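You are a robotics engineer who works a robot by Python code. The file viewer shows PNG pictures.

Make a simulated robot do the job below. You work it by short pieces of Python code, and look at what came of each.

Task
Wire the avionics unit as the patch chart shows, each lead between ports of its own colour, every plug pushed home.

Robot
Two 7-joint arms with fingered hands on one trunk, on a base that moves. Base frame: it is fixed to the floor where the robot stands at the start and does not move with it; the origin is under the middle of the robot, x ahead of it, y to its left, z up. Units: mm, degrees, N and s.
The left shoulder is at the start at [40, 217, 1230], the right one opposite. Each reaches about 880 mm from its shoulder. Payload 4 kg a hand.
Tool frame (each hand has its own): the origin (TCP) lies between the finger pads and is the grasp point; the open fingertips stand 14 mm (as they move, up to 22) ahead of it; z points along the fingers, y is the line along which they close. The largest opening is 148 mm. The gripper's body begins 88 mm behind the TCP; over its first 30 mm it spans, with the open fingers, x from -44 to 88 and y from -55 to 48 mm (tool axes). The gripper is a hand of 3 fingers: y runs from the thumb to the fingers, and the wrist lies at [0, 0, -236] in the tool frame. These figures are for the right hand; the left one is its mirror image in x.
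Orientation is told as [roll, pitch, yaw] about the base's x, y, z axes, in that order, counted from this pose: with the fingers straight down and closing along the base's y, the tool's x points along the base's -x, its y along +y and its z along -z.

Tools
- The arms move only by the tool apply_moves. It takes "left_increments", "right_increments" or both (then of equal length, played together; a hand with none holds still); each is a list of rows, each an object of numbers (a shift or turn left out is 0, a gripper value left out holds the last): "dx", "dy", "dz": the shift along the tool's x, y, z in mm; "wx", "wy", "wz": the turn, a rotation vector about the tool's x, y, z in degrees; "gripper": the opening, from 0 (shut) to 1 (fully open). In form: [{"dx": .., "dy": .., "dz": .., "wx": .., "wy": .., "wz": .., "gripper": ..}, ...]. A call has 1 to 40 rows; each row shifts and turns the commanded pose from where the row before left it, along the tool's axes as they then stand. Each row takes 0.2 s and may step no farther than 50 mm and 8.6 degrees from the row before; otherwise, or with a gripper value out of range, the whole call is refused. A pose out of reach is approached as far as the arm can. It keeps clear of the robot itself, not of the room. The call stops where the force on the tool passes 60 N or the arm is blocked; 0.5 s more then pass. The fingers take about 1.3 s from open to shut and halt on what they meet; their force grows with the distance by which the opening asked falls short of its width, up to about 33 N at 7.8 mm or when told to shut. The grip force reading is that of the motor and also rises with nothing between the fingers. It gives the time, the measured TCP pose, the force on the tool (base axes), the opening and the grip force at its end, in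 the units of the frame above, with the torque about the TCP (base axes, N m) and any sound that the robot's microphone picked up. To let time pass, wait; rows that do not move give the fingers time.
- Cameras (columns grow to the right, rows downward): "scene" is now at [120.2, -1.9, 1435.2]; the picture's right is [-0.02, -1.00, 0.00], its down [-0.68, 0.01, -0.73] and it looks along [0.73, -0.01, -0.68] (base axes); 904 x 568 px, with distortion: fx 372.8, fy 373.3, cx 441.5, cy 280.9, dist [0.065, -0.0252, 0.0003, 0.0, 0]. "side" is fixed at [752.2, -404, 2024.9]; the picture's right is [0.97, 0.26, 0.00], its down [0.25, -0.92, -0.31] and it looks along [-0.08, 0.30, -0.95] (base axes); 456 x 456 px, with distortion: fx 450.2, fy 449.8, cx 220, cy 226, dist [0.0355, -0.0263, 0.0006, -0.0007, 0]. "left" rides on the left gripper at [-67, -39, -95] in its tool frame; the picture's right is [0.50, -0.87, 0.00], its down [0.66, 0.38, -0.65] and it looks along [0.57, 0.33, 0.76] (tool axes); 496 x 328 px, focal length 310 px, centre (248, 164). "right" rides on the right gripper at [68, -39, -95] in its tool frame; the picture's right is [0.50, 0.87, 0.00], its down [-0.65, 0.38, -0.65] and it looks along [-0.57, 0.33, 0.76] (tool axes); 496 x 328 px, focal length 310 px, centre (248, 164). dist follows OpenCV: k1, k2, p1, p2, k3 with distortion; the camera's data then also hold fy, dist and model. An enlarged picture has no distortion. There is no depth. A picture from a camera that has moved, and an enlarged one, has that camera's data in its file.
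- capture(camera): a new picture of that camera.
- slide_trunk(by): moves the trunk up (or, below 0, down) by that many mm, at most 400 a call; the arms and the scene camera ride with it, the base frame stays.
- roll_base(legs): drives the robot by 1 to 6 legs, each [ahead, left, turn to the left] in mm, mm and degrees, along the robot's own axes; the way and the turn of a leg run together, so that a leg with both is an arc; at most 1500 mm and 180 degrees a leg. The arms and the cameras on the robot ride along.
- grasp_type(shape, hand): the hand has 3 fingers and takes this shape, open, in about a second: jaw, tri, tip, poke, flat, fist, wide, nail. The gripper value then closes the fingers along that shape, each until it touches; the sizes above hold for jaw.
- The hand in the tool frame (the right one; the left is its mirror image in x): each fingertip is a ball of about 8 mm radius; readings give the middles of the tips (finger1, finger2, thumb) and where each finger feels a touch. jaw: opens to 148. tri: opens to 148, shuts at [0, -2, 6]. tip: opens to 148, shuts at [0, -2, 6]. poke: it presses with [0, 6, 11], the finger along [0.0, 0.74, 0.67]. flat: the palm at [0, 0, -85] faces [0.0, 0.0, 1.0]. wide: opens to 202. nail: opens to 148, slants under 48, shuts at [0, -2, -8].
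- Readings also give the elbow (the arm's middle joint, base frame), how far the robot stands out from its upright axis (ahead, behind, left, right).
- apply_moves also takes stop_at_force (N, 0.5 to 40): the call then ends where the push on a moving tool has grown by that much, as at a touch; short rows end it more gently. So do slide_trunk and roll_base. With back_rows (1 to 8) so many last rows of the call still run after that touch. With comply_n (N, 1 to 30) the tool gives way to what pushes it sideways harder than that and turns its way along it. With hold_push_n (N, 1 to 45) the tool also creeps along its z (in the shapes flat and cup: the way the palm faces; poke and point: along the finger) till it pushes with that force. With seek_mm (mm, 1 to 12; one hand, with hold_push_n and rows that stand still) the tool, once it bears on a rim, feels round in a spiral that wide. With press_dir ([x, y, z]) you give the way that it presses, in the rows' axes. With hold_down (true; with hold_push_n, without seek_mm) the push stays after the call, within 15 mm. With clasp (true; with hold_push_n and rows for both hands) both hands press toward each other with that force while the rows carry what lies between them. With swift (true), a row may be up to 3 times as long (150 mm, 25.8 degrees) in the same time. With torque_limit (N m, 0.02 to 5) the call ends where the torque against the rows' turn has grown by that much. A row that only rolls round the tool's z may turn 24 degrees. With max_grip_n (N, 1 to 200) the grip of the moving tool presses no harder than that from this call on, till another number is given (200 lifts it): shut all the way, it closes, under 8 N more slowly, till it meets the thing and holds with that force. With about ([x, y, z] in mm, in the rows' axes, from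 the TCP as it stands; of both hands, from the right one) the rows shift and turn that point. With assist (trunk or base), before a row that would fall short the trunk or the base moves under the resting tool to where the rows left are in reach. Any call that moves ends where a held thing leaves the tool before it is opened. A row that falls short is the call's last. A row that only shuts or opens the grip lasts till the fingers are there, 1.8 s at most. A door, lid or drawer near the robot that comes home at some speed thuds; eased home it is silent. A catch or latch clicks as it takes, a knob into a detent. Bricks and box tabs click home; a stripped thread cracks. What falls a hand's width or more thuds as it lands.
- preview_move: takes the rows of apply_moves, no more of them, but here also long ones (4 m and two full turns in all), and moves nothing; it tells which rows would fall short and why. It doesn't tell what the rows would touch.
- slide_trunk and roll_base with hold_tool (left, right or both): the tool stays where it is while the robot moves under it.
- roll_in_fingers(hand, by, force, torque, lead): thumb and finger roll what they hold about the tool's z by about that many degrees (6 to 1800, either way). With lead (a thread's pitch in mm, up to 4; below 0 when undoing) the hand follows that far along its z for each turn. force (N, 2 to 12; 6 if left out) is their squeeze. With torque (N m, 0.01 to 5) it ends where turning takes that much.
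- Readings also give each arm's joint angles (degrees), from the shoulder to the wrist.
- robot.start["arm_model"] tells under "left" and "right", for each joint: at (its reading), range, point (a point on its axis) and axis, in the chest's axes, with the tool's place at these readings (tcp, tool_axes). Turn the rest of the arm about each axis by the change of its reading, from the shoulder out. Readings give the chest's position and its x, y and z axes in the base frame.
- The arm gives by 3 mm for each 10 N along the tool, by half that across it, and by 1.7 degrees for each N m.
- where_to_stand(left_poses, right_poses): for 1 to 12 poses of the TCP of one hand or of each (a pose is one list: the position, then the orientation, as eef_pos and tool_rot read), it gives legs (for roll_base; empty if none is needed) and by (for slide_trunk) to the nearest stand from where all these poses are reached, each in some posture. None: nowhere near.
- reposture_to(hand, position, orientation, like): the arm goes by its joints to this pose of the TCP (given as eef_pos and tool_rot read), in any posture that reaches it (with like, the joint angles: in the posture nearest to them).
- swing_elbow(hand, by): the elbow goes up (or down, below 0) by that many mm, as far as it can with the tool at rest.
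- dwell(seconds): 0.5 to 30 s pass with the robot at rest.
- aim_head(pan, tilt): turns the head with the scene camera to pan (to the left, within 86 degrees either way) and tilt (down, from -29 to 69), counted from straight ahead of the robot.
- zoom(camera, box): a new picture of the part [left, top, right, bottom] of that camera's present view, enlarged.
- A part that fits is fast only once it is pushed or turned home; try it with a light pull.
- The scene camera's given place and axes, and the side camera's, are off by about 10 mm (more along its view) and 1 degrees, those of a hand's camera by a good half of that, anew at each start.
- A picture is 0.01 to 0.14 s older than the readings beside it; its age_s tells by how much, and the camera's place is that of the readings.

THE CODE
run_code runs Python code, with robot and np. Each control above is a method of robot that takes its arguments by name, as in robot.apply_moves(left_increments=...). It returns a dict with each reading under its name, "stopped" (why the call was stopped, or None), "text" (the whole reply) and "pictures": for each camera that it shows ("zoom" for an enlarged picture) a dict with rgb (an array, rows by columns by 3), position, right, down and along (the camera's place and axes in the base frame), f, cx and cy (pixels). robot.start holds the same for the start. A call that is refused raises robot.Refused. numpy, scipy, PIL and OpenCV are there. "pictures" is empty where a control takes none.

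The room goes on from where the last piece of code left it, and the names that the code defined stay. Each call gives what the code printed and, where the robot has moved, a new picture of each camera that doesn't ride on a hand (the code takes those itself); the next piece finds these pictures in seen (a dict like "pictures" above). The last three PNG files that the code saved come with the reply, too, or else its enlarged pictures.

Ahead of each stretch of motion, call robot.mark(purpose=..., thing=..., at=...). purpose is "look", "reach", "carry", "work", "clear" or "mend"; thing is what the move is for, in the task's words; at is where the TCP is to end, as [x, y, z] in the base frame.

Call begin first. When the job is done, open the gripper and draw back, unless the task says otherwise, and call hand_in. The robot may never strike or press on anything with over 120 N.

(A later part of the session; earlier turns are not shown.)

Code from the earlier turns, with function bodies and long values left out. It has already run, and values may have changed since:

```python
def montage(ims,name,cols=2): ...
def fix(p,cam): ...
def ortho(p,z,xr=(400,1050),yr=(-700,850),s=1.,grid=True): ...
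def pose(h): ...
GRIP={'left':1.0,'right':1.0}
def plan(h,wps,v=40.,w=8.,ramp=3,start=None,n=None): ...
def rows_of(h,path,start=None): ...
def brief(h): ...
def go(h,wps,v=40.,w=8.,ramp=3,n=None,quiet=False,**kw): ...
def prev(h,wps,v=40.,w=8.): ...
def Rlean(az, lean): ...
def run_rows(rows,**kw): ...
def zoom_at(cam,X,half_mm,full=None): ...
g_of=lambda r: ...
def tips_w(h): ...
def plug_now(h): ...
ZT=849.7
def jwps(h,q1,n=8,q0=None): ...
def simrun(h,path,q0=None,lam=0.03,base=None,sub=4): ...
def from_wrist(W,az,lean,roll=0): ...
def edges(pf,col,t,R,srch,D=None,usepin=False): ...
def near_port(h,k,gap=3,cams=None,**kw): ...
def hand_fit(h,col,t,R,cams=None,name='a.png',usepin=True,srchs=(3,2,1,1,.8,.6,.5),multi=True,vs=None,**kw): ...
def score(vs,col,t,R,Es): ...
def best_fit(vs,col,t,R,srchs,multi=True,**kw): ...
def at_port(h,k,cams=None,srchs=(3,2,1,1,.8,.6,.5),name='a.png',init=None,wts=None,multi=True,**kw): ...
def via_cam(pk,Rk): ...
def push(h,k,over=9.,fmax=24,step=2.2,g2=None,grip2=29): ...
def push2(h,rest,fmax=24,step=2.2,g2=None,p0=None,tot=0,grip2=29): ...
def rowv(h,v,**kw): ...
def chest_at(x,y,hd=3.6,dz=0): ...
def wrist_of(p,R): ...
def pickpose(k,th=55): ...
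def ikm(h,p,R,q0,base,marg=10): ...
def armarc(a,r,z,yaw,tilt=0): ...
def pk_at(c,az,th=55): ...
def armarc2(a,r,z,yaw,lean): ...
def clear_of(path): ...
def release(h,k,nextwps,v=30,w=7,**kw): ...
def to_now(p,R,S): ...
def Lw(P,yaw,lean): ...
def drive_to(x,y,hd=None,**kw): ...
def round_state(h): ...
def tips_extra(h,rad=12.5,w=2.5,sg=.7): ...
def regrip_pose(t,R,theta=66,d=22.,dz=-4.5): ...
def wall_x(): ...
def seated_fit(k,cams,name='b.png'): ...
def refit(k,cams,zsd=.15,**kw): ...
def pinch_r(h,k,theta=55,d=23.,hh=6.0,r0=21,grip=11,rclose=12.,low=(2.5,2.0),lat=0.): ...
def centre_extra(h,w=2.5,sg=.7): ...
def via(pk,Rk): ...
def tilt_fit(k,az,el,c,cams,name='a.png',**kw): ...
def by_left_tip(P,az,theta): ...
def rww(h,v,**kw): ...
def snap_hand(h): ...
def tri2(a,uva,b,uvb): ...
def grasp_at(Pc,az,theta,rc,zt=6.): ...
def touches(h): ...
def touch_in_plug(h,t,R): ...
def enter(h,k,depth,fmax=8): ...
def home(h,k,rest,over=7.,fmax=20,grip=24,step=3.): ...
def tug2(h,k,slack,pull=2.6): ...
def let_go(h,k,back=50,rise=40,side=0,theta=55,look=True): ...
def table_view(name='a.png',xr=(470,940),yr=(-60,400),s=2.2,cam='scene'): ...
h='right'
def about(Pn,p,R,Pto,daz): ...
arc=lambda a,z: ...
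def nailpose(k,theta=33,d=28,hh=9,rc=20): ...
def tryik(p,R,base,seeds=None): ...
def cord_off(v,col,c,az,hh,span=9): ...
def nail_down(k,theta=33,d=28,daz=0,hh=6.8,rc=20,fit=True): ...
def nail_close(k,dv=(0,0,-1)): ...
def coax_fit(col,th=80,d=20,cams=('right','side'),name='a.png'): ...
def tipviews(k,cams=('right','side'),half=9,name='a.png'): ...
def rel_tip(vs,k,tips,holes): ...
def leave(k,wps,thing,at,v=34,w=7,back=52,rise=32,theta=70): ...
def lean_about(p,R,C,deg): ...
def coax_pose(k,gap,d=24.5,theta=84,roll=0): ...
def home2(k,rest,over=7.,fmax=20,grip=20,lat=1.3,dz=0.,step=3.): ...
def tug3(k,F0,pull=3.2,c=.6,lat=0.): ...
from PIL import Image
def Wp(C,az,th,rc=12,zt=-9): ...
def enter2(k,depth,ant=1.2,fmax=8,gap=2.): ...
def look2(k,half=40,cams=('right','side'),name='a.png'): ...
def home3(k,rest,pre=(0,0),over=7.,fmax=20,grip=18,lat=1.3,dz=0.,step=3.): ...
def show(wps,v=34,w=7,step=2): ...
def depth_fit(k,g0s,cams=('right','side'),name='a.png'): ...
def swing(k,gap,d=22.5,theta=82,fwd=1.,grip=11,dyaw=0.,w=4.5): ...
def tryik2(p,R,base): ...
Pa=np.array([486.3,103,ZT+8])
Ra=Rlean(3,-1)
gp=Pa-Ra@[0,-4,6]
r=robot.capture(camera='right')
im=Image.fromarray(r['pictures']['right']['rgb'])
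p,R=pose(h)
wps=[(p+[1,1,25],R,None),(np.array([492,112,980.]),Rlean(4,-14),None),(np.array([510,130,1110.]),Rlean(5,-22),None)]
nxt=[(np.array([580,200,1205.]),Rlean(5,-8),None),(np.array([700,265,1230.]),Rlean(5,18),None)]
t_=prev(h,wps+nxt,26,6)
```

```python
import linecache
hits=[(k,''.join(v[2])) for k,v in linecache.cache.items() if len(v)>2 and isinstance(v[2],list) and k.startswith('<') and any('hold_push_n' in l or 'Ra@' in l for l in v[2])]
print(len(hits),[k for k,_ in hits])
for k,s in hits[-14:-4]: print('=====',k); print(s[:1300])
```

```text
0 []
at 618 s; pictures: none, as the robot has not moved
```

```python
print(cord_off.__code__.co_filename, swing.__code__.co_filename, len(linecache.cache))
ks=[k for k in linecache.cache if 'site-packages' not in k and 'lib/python' not in k]; print(len(ks),ks[:5],ks[-5:])
hits=[(k,''.join(linecache.getlines(k))) for k in ks if any('hold_push_n' in l or 'Ra@' in l for l in linecache.getlines(k))]
print([k for k,_ in hits])
for k,s in hits[:12]: print('=====',k); print(s[:1100])
```

```text
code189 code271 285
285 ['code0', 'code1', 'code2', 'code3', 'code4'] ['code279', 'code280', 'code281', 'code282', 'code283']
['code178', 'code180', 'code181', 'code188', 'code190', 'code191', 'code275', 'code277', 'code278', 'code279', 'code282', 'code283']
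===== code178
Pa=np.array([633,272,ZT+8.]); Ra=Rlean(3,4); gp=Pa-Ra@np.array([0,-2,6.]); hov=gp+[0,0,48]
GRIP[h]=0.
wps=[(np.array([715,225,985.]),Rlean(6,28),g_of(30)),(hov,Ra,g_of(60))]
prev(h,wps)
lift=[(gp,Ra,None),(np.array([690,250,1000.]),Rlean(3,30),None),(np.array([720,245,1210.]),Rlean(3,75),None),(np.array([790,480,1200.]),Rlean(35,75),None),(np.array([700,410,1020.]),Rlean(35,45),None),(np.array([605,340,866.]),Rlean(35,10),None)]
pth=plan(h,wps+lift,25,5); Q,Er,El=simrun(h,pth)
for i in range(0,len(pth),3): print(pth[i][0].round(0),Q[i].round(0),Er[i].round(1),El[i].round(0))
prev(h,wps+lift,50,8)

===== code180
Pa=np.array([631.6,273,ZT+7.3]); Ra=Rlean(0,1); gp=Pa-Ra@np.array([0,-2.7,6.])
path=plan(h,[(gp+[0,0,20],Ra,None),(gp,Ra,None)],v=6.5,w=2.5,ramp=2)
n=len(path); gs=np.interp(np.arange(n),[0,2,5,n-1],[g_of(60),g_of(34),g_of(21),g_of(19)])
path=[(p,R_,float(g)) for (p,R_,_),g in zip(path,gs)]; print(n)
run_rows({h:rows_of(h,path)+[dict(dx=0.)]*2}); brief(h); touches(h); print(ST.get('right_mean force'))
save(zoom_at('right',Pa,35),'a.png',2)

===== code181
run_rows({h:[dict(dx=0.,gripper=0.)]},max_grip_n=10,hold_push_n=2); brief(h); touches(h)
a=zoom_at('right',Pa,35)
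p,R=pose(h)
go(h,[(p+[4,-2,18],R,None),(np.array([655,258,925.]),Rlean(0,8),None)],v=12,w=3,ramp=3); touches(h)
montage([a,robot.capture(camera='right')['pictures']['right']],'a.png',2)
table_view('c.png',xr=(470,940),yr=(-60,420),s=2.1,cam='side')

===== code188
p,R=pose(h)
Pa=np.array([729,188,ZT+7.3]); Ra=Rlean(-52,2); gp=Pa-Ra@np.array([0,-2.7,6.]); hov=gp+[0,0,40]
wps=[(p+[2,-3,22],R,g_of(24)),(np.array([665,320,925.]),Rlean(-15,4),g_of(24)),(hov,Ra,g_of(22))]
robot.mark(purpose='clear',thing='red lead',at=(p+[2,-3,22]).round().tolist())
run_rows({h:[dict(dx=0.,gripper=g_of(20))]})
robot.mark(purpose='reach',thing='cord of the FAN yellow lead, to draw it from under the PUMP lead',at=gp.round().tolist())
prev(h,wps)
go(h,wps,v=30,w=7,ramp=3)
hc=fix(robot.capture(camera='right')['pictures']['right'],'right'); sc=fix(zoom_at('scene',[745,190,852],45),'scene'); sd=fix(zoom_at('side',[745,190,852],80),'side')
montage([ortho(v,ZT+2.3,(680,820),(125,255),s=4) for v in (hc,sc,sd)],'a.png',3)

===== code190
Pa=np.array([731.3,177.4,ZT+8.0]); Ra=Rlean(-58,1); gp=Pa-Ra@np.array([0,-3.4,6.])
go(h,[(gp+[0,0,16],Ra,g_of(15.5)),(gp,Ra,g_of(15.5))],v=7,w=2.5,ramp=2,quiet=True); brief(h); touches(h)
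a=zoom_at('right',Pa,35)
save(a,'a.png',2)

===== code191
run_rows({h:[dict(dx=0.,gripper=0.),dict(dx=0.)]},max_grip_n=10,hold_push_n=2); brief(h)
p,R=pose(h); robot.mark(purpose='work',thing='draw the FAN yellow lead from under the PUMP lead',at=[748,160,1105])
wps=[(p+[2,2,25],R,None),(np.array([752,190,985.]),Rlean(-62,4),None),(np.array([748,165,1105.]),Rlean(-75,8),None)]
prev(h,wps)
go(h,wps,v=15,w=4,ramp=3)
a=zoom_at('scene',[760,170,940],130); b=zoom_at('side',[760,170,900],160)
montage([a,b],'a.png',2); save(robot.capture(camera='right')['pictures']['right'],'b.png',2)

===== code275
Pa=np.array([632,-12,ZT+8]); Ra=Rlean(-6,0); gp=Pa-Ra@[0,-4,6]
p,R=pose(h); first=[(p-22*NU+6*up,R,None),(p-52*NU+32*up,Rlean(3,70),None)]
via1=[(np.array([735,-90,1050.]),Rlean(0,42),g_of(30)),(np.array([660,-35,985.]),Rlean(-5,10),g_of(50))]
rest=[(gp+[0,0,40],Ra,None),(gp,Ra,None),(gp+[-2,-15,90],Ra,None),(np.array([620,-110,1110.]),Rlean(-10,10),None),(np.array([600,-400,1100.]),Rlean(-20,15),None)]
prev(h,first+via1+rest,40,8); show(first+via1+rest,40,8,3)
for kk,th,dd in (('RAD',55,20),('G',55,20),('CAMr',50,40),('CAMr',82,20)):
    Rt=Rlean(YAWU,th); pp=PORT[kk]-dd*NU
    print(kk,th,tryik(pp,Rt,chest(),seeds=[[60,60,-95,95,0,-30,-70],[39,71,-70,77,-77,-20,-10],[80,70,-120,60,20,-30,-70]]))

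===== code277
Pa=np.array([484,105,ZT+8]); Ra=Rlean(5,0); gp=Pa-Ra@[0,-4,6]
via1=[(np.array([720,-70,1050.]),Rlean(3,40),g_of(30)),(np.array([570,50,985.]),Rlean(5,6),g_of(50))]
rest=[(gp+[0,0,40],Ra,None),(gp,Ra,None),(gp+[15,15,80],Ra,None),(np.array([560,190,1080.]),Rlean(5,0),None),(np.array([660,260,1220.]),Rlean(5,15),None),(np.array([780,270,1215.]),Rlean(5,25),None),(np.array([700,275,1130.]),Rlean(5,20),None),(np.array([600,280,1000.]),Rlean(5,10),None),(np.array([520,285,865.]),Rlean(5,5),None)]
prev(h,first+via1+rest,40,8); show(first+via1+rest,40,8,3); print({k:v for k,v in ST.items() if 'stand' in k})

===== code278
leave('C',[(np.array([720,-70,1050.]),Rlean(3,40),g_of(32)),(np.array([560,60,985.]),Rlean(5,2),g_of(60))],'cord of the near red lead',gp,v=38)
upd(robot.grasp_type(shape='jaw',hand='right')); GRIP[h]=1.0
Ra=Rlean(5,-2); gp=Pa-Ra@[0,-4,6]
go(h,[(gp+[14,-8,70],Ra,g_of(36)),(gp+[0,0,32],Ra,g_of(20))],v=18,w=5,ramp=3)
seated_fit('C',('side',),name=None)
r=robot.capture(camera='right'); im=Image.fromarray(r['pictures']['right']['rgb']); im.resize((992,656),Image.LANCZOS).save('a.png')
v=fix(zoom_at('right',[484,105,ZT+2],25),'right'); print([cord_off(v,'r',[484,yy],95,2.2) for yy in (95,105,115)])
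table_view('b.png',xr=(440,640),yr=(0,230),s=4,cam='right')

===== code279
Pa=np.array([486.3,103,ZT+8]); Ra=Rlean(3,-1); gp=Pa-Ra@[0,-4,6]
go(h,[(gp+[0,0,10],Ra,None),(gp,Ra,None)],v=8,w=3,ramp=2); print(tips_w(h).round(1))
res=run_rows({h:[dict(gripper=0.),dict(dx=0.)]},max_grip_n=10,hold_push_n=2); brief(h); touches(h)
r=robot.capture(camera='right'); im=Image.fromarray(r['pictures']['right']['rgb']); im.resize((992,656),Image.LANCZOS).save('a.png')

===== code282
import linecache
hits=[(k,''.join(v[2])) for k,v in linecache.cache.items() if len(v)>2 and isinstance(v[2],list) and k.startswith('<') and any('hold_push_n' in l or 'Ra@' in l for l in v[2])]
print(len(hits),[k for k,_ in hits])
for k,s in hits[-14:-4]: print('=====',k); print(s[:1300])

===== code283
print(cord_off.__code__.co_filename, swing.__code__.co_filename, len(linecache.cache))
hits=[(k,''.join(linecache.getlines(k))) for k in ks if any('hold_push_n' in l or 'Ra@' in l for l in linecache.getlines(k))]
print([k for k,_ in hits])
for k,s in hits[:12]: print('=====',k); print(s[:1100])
at 618 s; pictures: none, as the robot has not moved
```

```python
Ra=Rlean(3,-2); Pa=np.array([487.5,100,ZT+9.6]); gp=Pa-Ra@[0,-4,6]
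ge=gp+[-37,-2,0]; gl=ge+[-1,0,-7]
wps=[(gp+[6,6,110],Rlean(3,-8),g_of(22)),(gp+[0,0,25],Ra,g_of(20)),(gp,Ra,g_of(19)),(ge,Ra,g_of(13)),(gl,Ra,g_of(13)),(gl+[12,2,40],Ra,None),(np.array([492,112,980.]),Rlean(4,-14),None)]
prev(h,wps,20,6); show(wps,20,6,3)
table_view('b.png',xr=(450,700),yr=(-130,230),s=3,cam='side')
```

```text
24 rows: every row is in reach
right fingertips at the last pose, as now bent (base frame): [[489.0, 108.0, 977.0], [488.0, 117.0, 976.0], [497.0, 113.0, 975.0]]
[  91.   51.  -91.  130.  150. -116.  -64.] 0.0 [ 522. -135. 1324.]
[  83.   54.  -90.  136.  136. -112.  -63.] 0.0 [ 505. -151. 1290.]
[  72.   57.  -89.  140.  117. -109.  -63.] 0.0 [ 482. -164. 1249.]
[  59.   58.  -90.  140.   98. -105.  -65.] 0.0 [ 457. -170. 1209.]
[ 49.  58. -90. 135.  82. -99. -70.] 0.0 [ 438. -168. 1175.]
[ 43.  58. -92. 138.  74. -98. -67.] 0.0 [ 418. -171. 1159.]
[  53.   59.  -91.  143.   87. -104.  -63.] 0.0 [ 440. -173. 1189.]
[  66.   56.  -89.  138.  111. -107.  -65.] 0.0 [ 477. -161. 1225.]
[  69.   55.  -90.  135.  118. -109.  -67.] 0.0
at 622 s; pictures: scene, side, b.png
```

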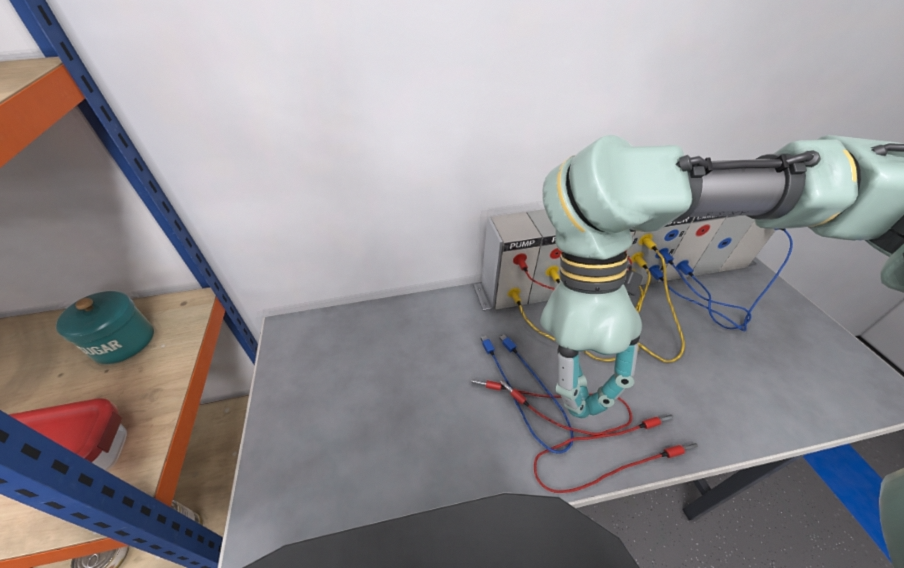

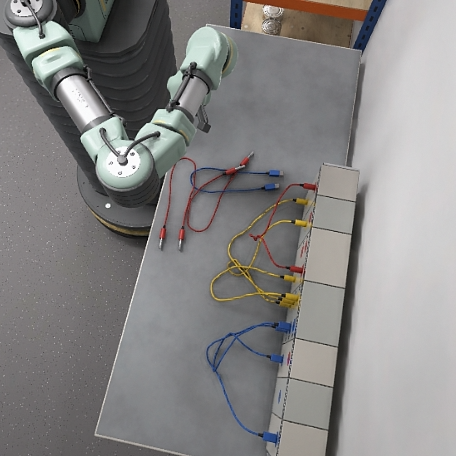

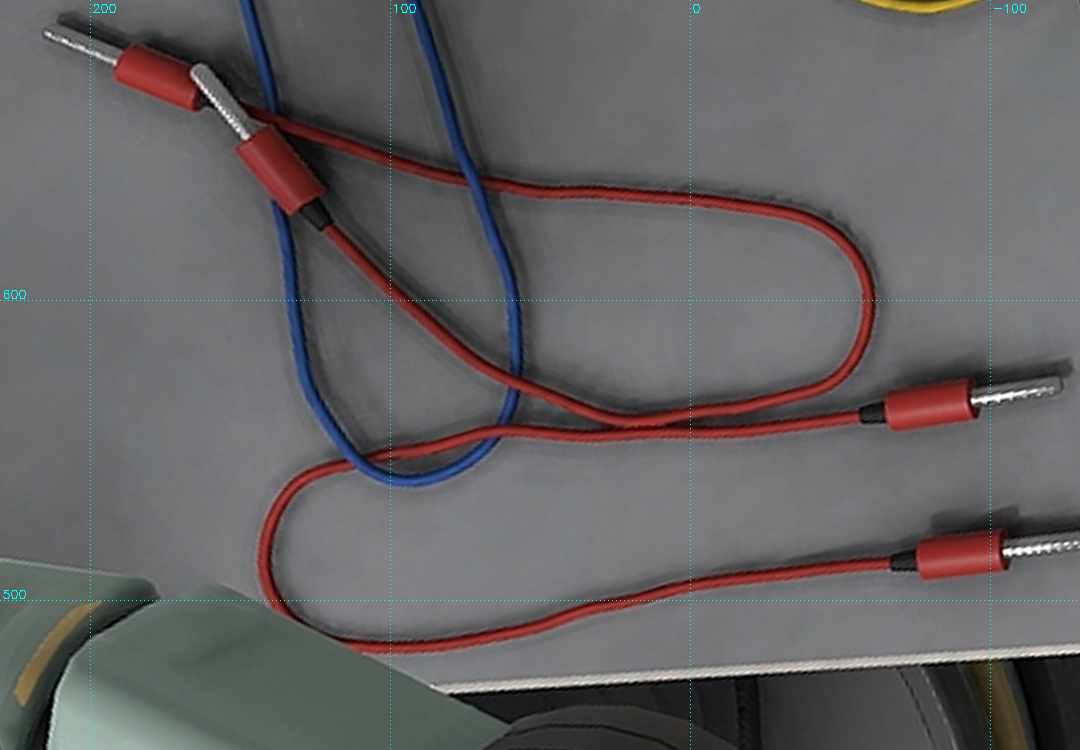

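```python
robot.mark(purpose='mend',thing='cord of the near red lead, slid past the table edge to pinch it',at=[447,98,858])
Pa=np.array([486.5,100,ZT+9.0]); gp=Pa-Ra@[0,-4,6]; ge=gp+[-35,-2,0]
p1=plan(h,[(gp+[6,6,110],Rlean(3,-8),g_of(21)),(gp+[0,0,25],Ra,g_of(19)),(gp,Ra,g_of(18))],v=22,w=5,ramp=4)
GRIP[h]=g_of(18); p2=plan(h,[(gp+[-8,0,0],Ra,g_of(13)),(ge,Ra,g_of(13))],v=7,w=3,ramp=2,start=(gp,Ra)); GRIP[h]=0.
run_rows({h:rows_of(h,p1+[p1[-1]]+p2)}); brief(h); print(tips_w(h).round(1))
r=robot.capture(camera='right'); im=Image.fromarray(r['pictures']['right']['rgb']); im.resize((992,656),Image.LANCZOS).save('a.png')
p,R=pose(h); montage([np.asarray(zoom_at('side',p,70)['rgb']),np.asarray(zoom_at('scene',p+[15,0,0],50)['rgb'])],'b.png',2)
```

```text
right t 627.4 pos [448.9  98.8 866.7] rpy [ 2.4  0.2 93.2] F [ 1.   0.  -0.3] M [-0.04 -0.01  0.01] open 9.8 gf 0.0
   q [  44.   58.  -91.  139.   76. -100.  -65.] elbow [ 425. -171. 1158.] tips [[10.3, 7.0, 6.1], [-11.3, 7.2, 6.1], [0.0, -12.8, 5.8]] {}
[[442.2  88.1 860.9]
 [440.8 109.6 860.9]
 [461.4  99.5 860.4]]
at 627 s; pictures: scene, side, a.png, b.png
```

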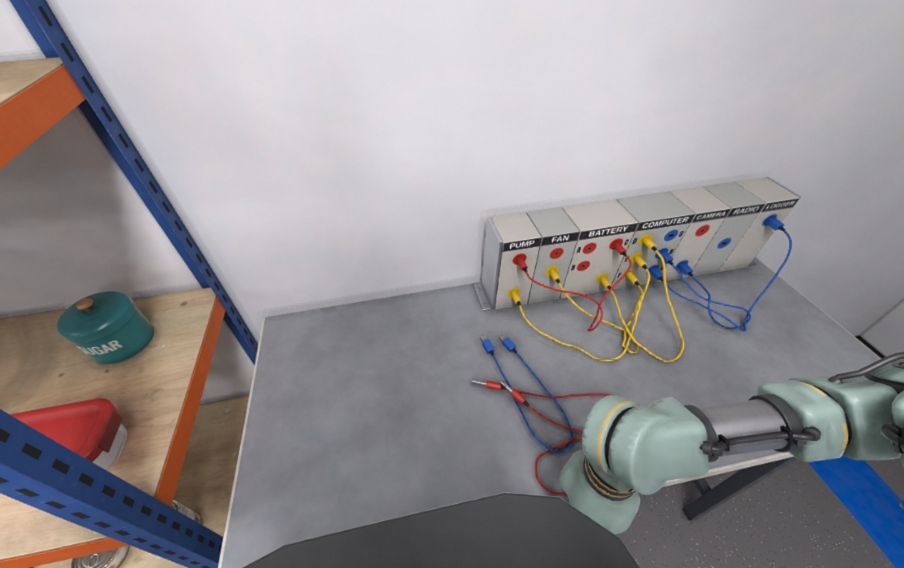

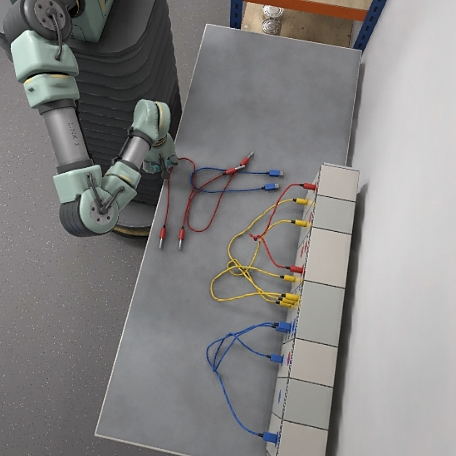

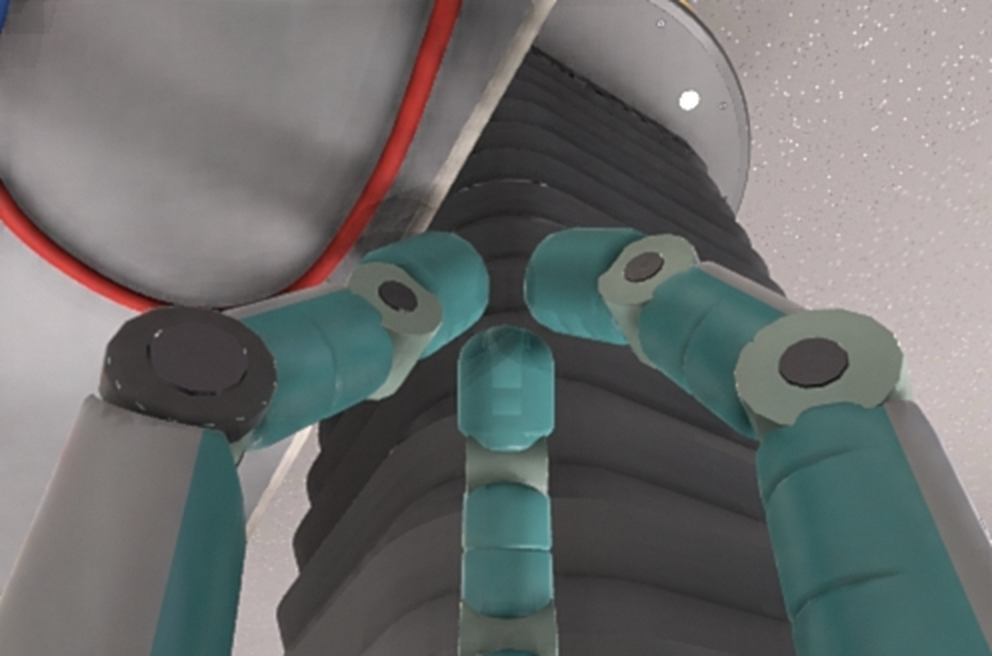

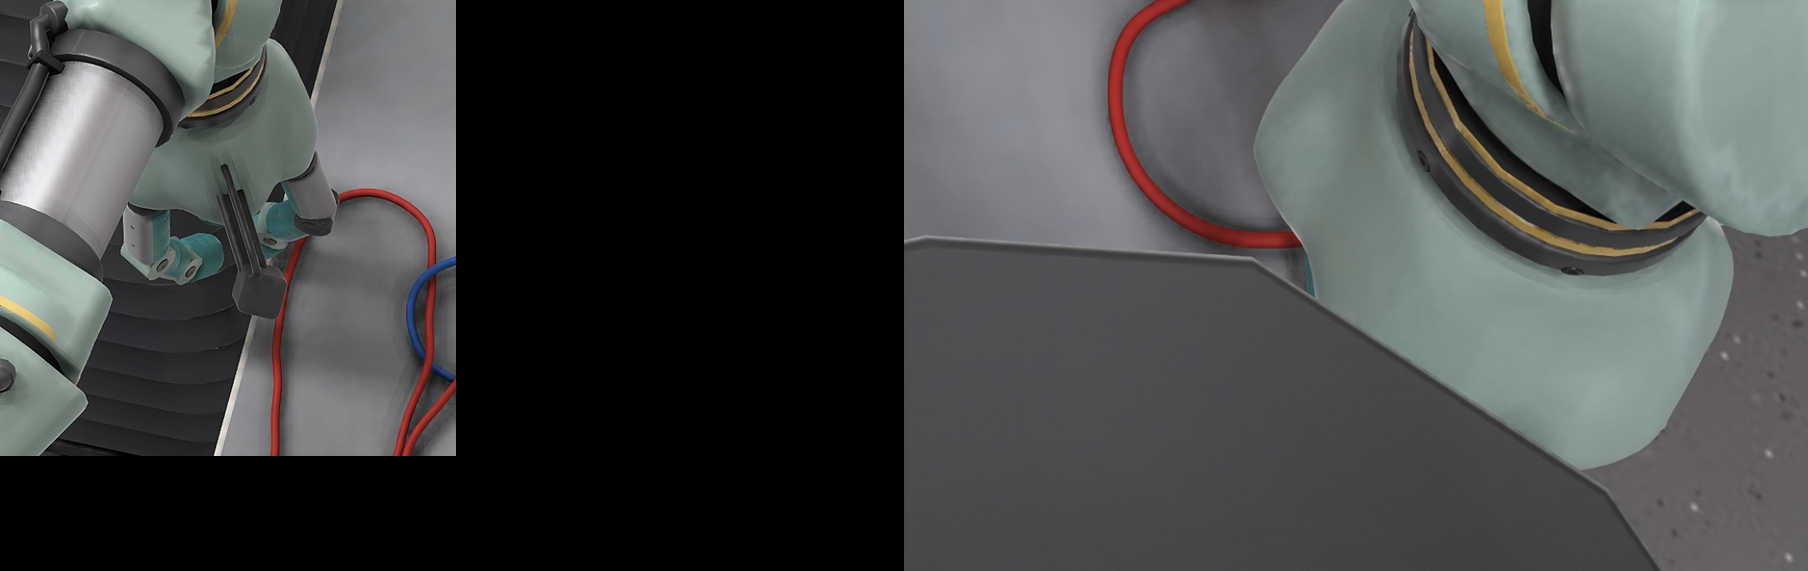

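```python
hc=fix(robot.capture(camera='right')['pictures']['right'],'right'); sd=fix(zoom_at('side',[480,100,852],80),'side')
montage([ortho(v,ZT+2.2,(440,560),(40,170),s=5) for v in (hc,sd)],'a.png',2)
print([(yy,cord_off(hc,'r',[482,yy],90,2.2)) for yy in (70,80,90,100,110)])
```

```text
[(70, [-0.9, 4.0]), (80, [0.8, 4.0]), (90, [1.6, 4.1]), (100, [1.7, 4.0]), (110, [1.0, 3.9])]
at 627 s; pictures: a.png
```

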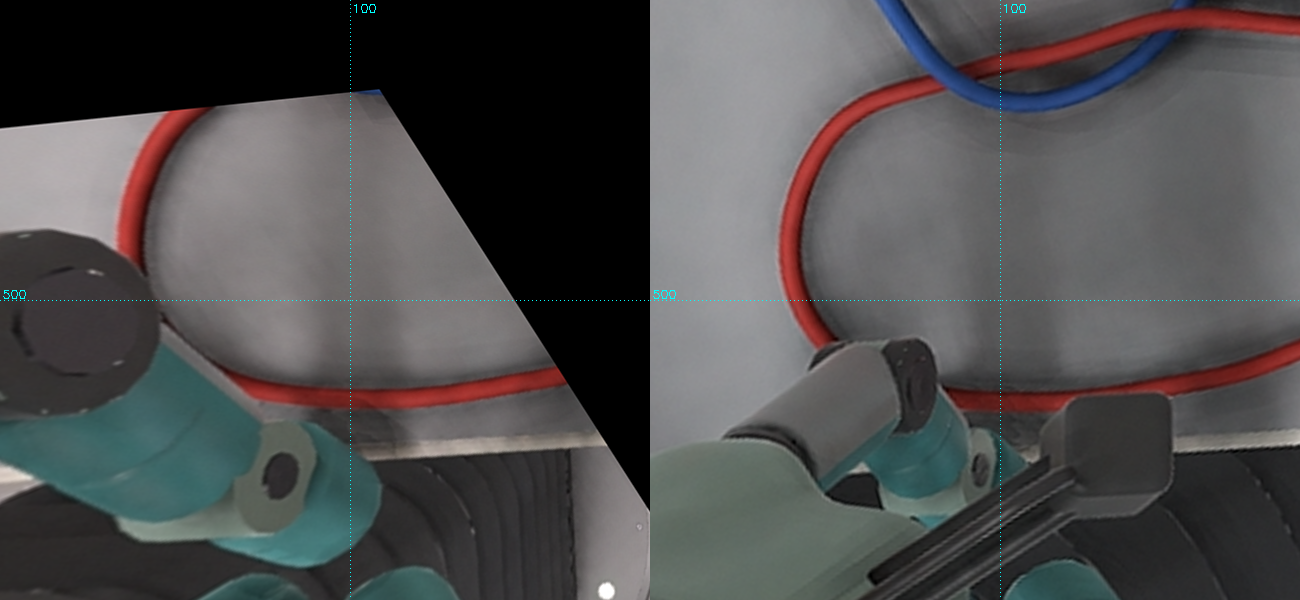

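```python
p,R=pose(h); Ra=Rlean(3,-3)
gp=np.array([476.5,98.5,ZT+6+8.4])
go(h,[(p+[8,0,9],Ra,g_of(17)),(gp+[-2,0,10],Ra,g_of(19)),(gp+[0,0,3],Ra,None),(gp,Ra,None)],v=8,w=3,ramp=2); touches(h); print(tips_w(h).round(1))
r=robot.capture(camera='right'); im=Image.fromarray(r['pictures']['right']['rgb']); im.resize((992,656),Image.LANCZOS).save('a.png')
```

```text
right t 629.1 pos [476.4  97.6 865.3] rpy [ 2.7 -0.2 92.7] F [-0.1 -0.6  4.4] M [-0.02 -0.09  0.  ] open 22.2 gf 0.0
   q [ 46.  58. -90. 134.  79. -97. -71.] elbow [ 433. -171. 1164.] tips [[15.7, 9.0, 5.7], [-16.5, 8.6, 6.2], [0.0, -18.4, 4.5]] {'right_touch': [None, None, [0.6, -19.4, 14.4]]}
  tip [15.7, 9.0, 5.7] h 10.3 touch offset None
  tip [-16.5, 8.6, 6.2] h 9.9 touch offset None
  tip [0.0, -18.4, 4.5] h 10.2 touch offset ([0.6, -1.0, 9.9], 'h', np.float64(0.3))
[[467.9  81.5 860. ]
 [466.7 113.7 859.6]
 [494.5  98.5 859.9]]
at 629 s; pictures: scene, side, a.png
```

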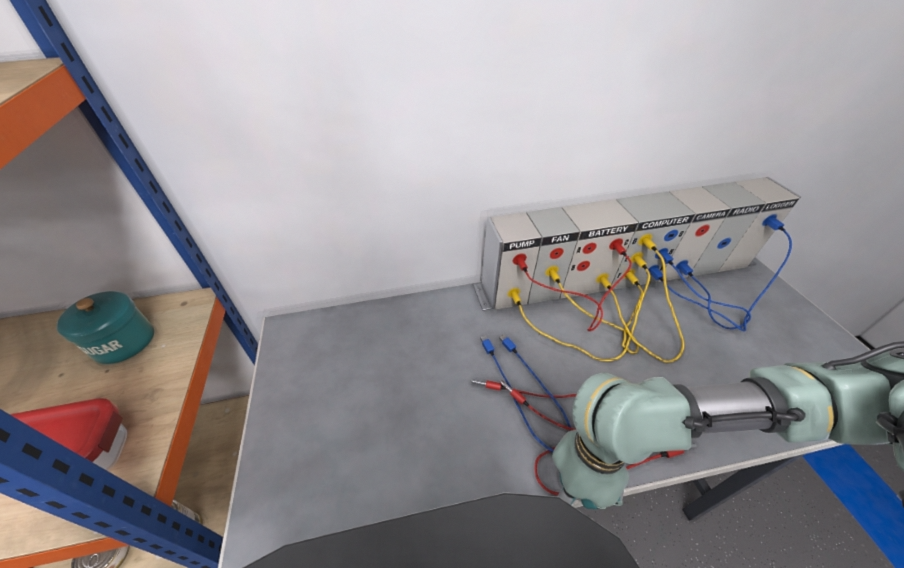

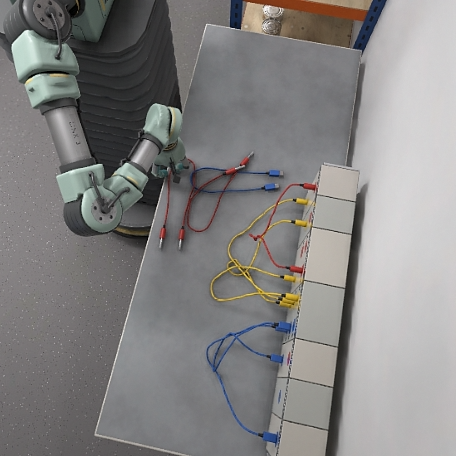

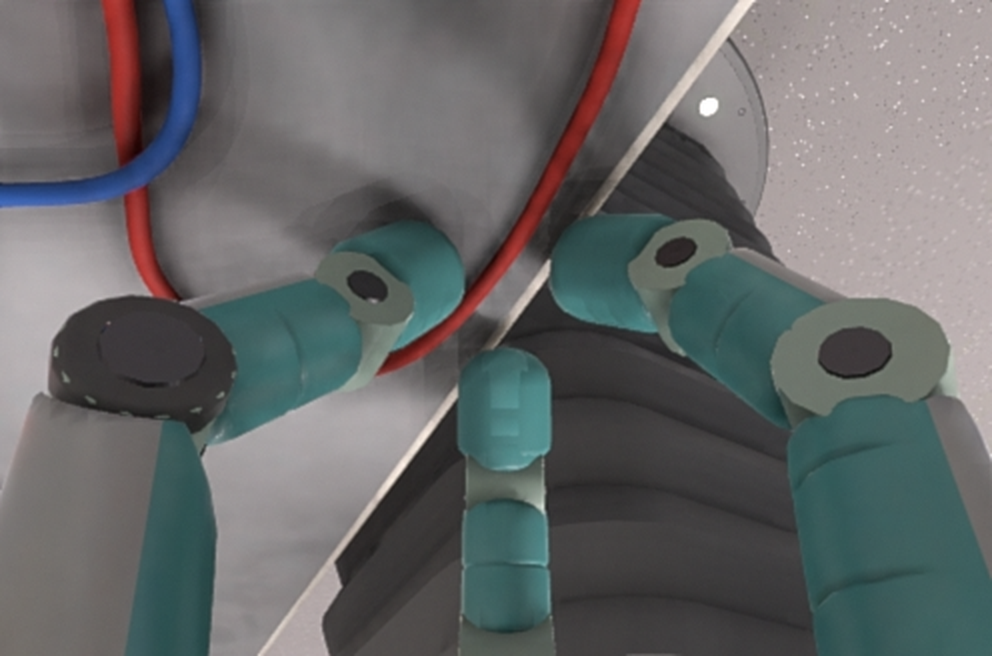

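```python
steps=[(-2,0,g_of(15.5)),(-4,0,g_of(13.5)),(-5,0,None),(-5,0,None),(-4,0,None),(-4,-1,None),(-4,-2.7,None),(-2.5,-2.3,None)]
rows=[rww(h,[dx,dx*.055,dz],**({} if g is None else dict(gripper=g))) for dx,dz,g in steps]
run_rows({h:rows}); brief(h); touches(h); print(tips_w(h).round(1))
r=robot.capture(camera='right'); im=Image.fromarray(r['pictures']['right']['rgb']); im.resize((992,656),Image.LANCZOS).save('a.png')
p,R=pose(h); montage([np.asarray(zoom_at('side',p,70)['rgb'])],'b.png',1)
```

```text
STOP: stopped in row 3 (right hand): the held thing left the tool; the commanded pose is now the measured one ['stopped in row 3 (right hand): the held thing left the tool; the commanded pose is now the measured one']
right t 630.1 pos [474.2  98.4 863.7] rpy [ 3.  -0.3 92.8] F [-1.1  0.3 -0.1] M [-0.01  0.01 -0.05] open 15.4 gf 11.9
   q [ 46.  58. -90. 135.  79. -97. -70.] elbow [ 431. -171. 1165.] tips [[5.3, 2.8, 0.9], [-5.8, 2.1, 1.2], [-0.4, -9.8, 2.2]] {}
[[471.6  93.  862.9]
 [471.8 104.1 862.6]
 [483.8  99.3 861. ]]
at 630 s; pictures: scene, side, a.png, b.png
```

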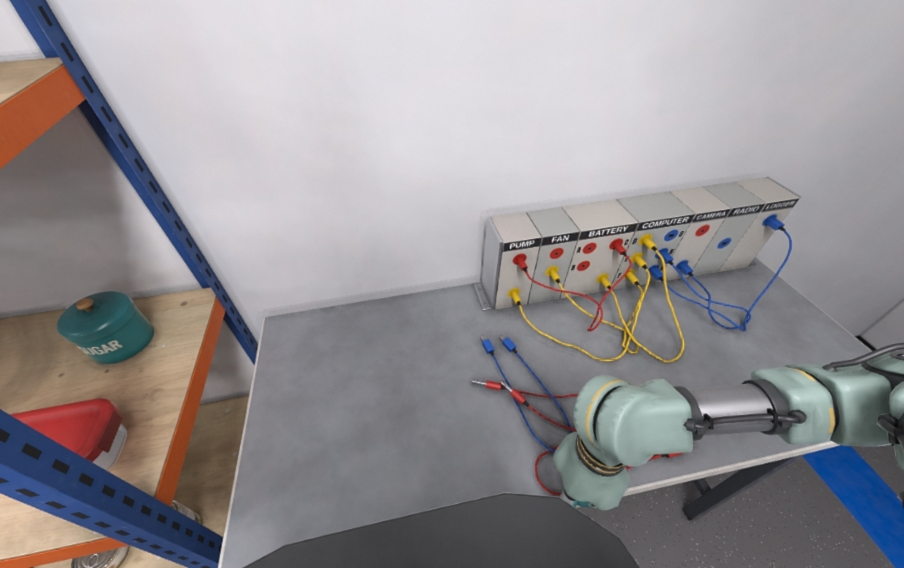

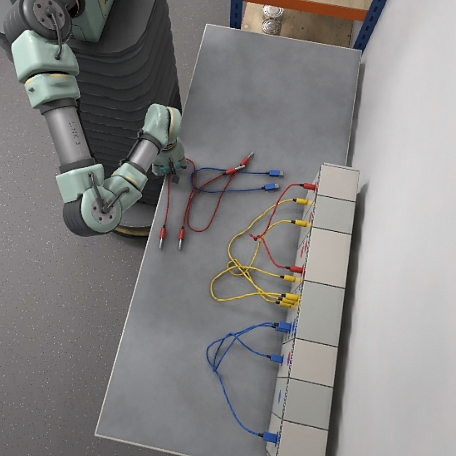

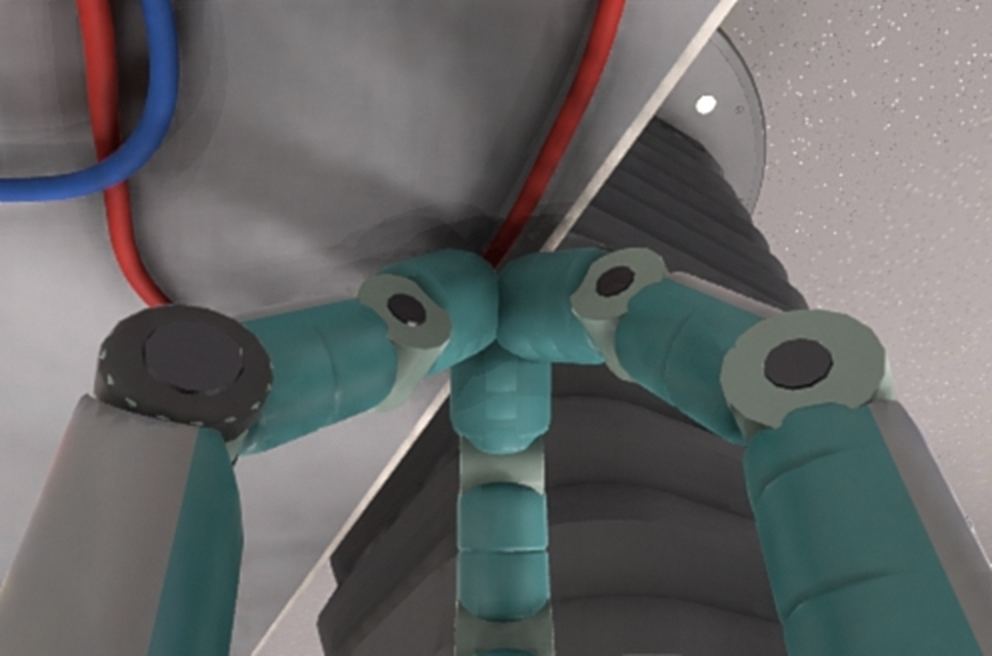

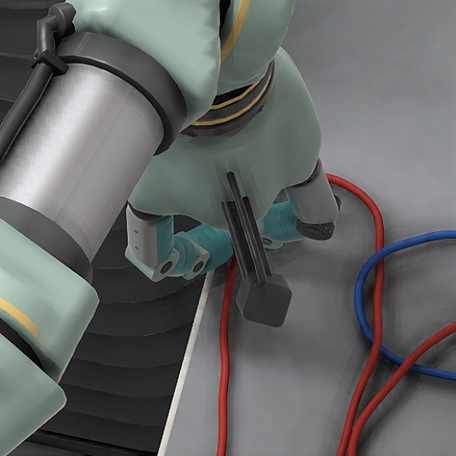

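```python
p,R=pose(h)
go(h,[(p+[0.5,0,9],Ra,g_of(13.5)),(gp+[0,0,10],Ra,g_of(19))],v=5,w=3,ramp=1,quiet=True)
go(h,[(gp+[0,0,3],Ra,None),(gp+[0,0,-.3],Ra,None)],v=5,w=3,ramp=1); touches(h); print(tips_w(h).round(1))
r=robot.capture(camera='right'); im=Image.fromarray(r['pictures']['right']['rgb']); im.resize((992,656),Image.LANCZOS).save('a.png')
```

```text
right t 632.1 pos [476.5  99.9 864.7] rpy [ 2.8  0.3 93.3] F [ 0.1 -0.1  4.3] M [-0.02 -0.07 -0.04] open 21.7 gf 0.1
   q [ 46.  57. -90. 134.  80. -98. -70.] elbow [ 435. -167. 1163.] tips [[15.7, 8.7, 5.9], [-16.5, 9.1, 5.3], [-0.2, -18.1, 4.1]] {'right_touch': [None, None, [-1.0, -19.7, 15.6]]}
  tip [15.7, 8.7, 5.9] h 9.6 touch offset None
  tip [-16.5, 9.1, 5.3] h 10.1 touch offset None
  tip [-0.2, -18.1, 4.1] h 10.0 touch offset ([-0.8, -1.6, 11.5], 'h', np.float64(-1.5))
[[468.4  83.7 859.3]
 [466.2 115.8 859.8]
 [494.3 101.1 859.7]]
at 632 s; pictures: scene, side, a.png
```

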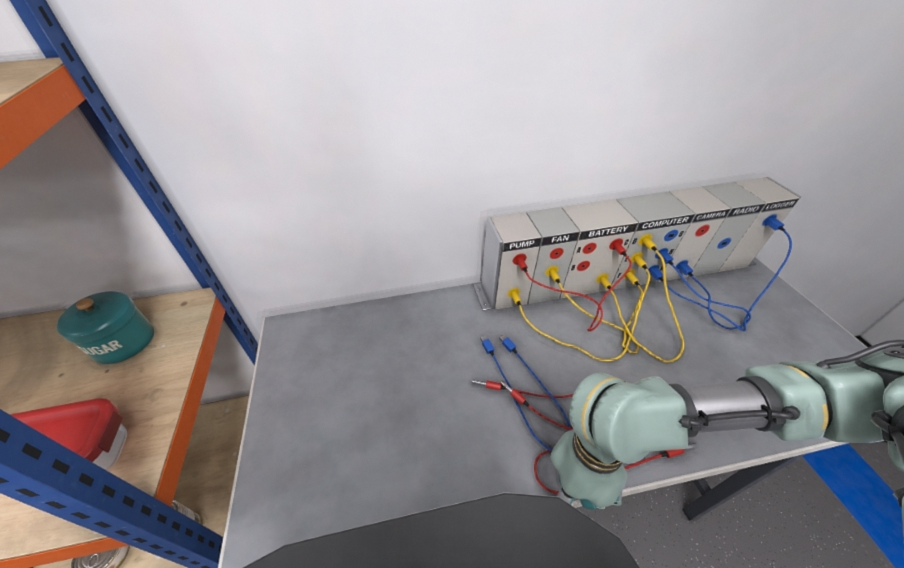

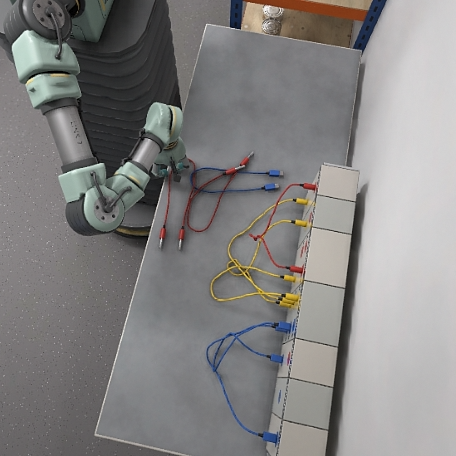

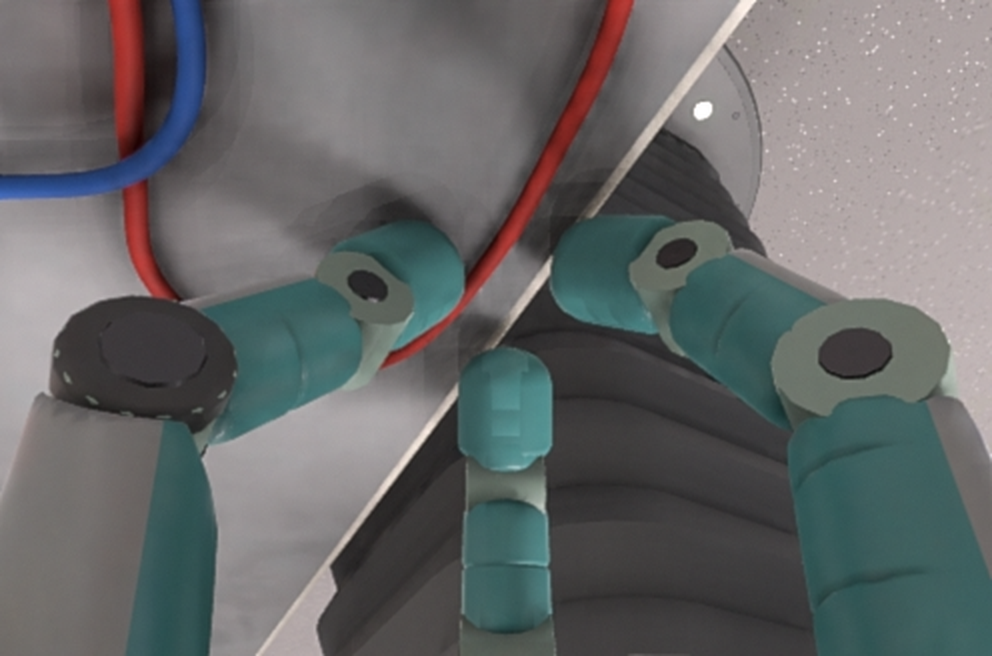

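```python
steps=[(-4,0),(-5.5,0),(-5.5,0),(-5.5,0),(-4.5,0),(-4,-1),(-4,-2.7),(-3,-3)]
rows=[rww(h,[dx,dx*.055,dz]) for dx,dz in steps]
run_rows({h:rows}); brief(h); touches(h); print(tips_w(h).round(1))
r=robot.capture(camera='right'); im=Image.fromarray(r['pictures']['right']['rgb']); im.resize((992,656),Image.LANCZOS).save('a.png')
p,R=pose(h); montage([np.asarray(zoom_at('side',p,70)['rgb'])],'b.png',1)
```

```text
right t 634.2 pos [439.5  97.5 857. ] rpy [ 3.   0.3 93.1] F [-0.2 -0.2 -0.3] M [0.01 0.01 0.02] open 21.7 gf 0.1
   q [ 42.  58. -92. 138.  74. -99. -66.] elbow [ 418. -173. 1158.] tips [[15.7, 8.7, 5.9], [-16.5, 9.1, 5.3], [-0.1, -18.6, 5.9]] {}
[[431.4  81.3 851.6]
 [429.3 113.4 852.1]
 [457.7  98.6 850.1]]
at 634 s; pictures: scene, side, a.png, b.png
```

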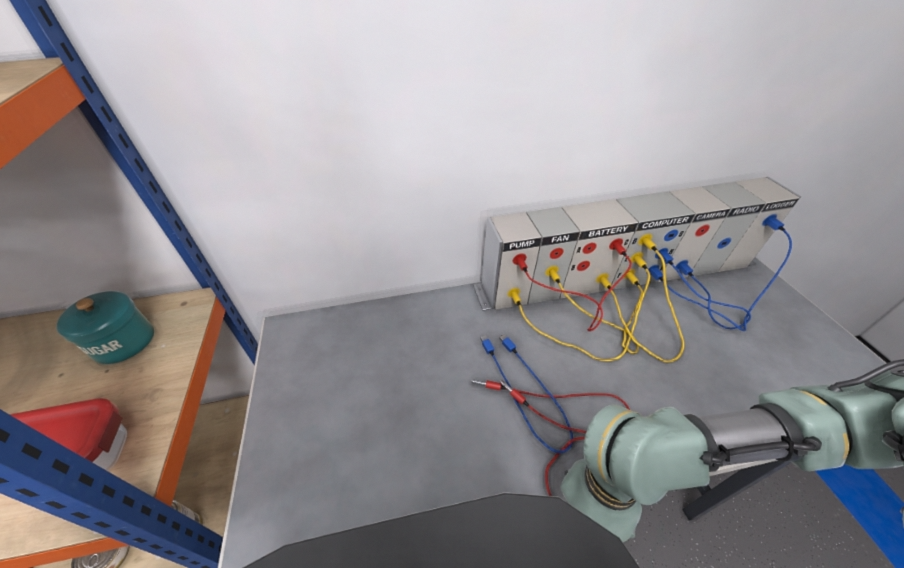

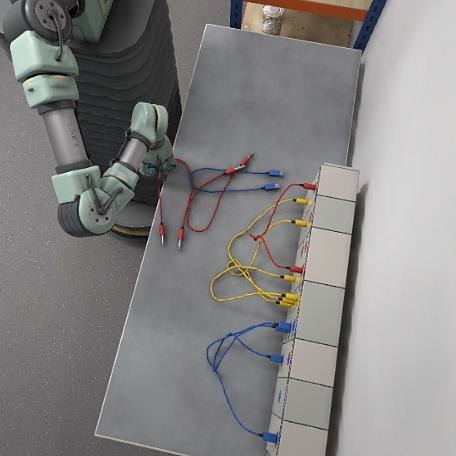

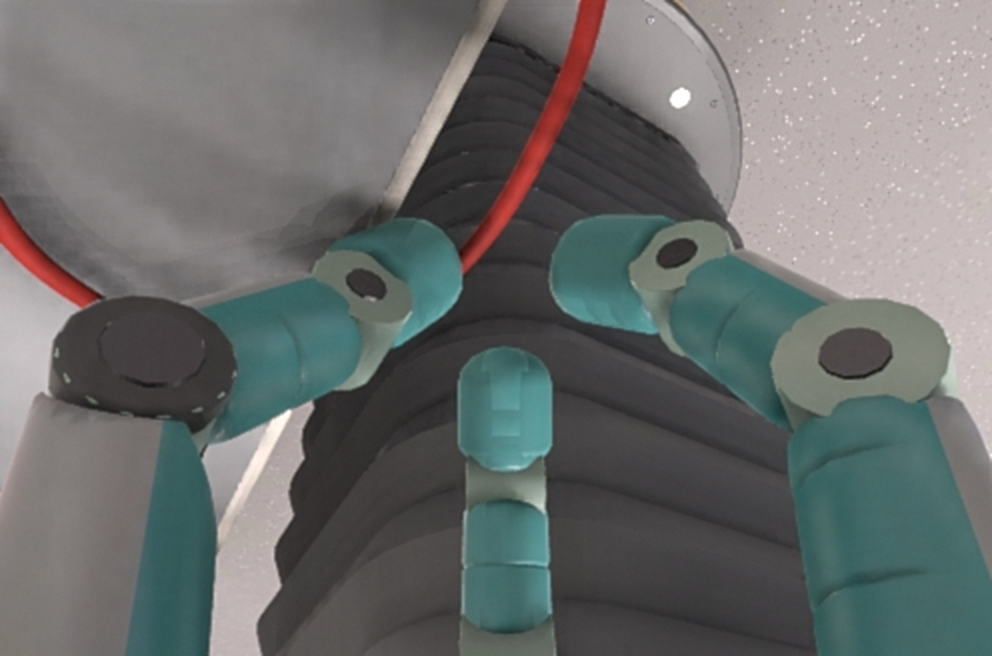

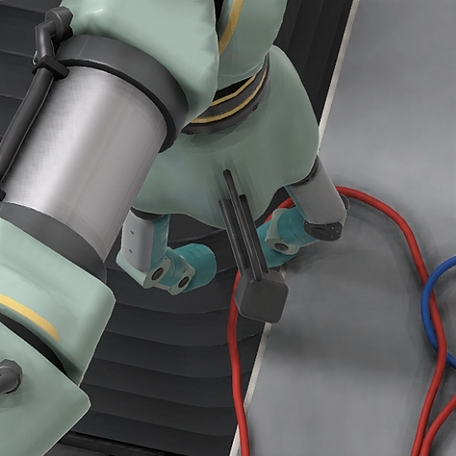

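```python
hc=fix(robot.capture(camera='right')['pictures']['right'],'right'); sd=fix(zoom_at('side',[455,80,852],40),'side')
for yy in (60,70,80,90):
    print(yy,[(hh,cord_off(hc,'r',[452,yy],90,hh,span=12)[0],cord_off(sd,'r',[452,yy],90,hh,span=12)[0]) for hh in (2,-2,-6,-10)])
p,R=pose(h); print(hc['position'].round(1))
```

```text
60 [(2, -5.1, -1.5), (-2, -3.9, -0.9), (-6, -2.7, -0.2), (-10, -1.6, 0.5)]
70 [(2, -3.4, 1.5), (-2, -2.2, 2.4), (-6, -1.0, 3.1), (-10, 0.3, 3.7)]
80 [(2, -2.7, 2.6), (-2, -1.2, 3.2), (-6, 0.2, 4.2), (-10, 1.5, 5.1)]
90 [(2, -2.2, nan), (-2, -1.1, nan), (-6, 0.3, nan), (-10, 1.9, nan)]
[490.3  33.8 946.4]
at 634 s; pictures: 2497_zoom.png
```

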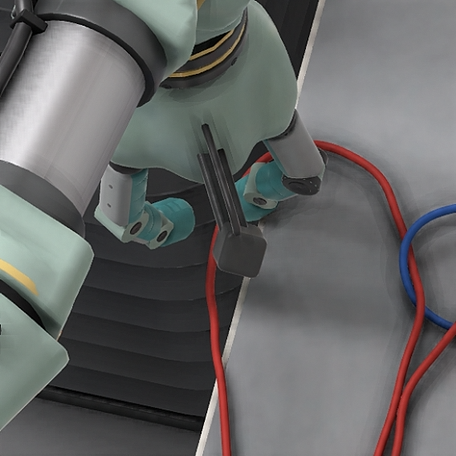

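```python
rows=[rww(h,[dx,dx*.055,dz]) for dx,dz in [(-5,0),(-5,0),(0,0),(6,-.5),(4.5,-.5)]]
print(robot.preview_move(right_increments=rows)['text'][:200])
run_rows({h:rows}); brief(h); touches(h); print(tips_w(h).round(1))
r=robot.capture(camera='right'); im=Image.fromarray(r['pictures']['right']['rgb']); im.resize((992,656),Image.LANCZOS).save('a.png')
p,R=pose(h); montage([np.asarray(zoom_at('side',p,70)['rgb'])],'b.png',1)
hc=fix(r['pictures']['right'],'right'); sd=fix(zoom_at('side',[455,80,852],40),'side')
for yy in (70,80,90):
    print(yy,[(hh,cord_off(hc,'r',[447,yy],90,hh,span=12)[0],cord_off(sd,'r',[447,yy],90,hh,span=12)[0]) for hh in (2,-2,-6,-10)])
```

```text
every row is in reach
right fingertips at the last pose, as now bent (base frame): [[432.0, 81.0, 850.0], [430.0, 113.0, 850.0], [459.0, 98.0, 849.0]]
right t 635.5 pos [440.6  98.1 855.9] rpy [ 3.1  0.3 93.2] F [-1.1  0.   0.9] M [-0.03  0.03 -0.02] open 22.3 gf 0.0
   q [ 41.  58. -92. 137.  73. -98. -67.] elbow [ 415. -171. 1158.] tips [[15.7, 8.7, 5.9], [-16.5, 9.1, 5.3], [-0.1, -18.6, 5.9]] {'right_touch': [None, None, [-0.2, -27.5, 5.6]]}
  tip [15.7, 8.7, 5.9] h 0.9 touch offset None
  tip [-16.5, 9.1, 5.3] h 1.3 touch offset None
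  tip [-0.1, -18.6, 5.9] h -0.7 touch offset ([-0.1, -8.9, -0.3], 'h', np.float64(-0.9))
[[432.5  81.9 850.6]
 [430.3 114.  851. ]
 [458.8  99.2 849. ]]
70 [(2, -6.0, -2.9), (-2, -4.5, -1.9), (-6, -3.0, -1.1), (-10, -1.5, -0.2)]
80 [(2, -6.1, -2.4), (-2, -4.4, -1.4), (-6, -2.8, -0.5), (-10, -1.2, 0.4)]
90 [(2, -6.0, nan), (-2, -4.8, nan), (-6, -3.3, nan), (-10, -1.6, nan)]
at 636 s; pictures: scene, side, a.png, b.png
```

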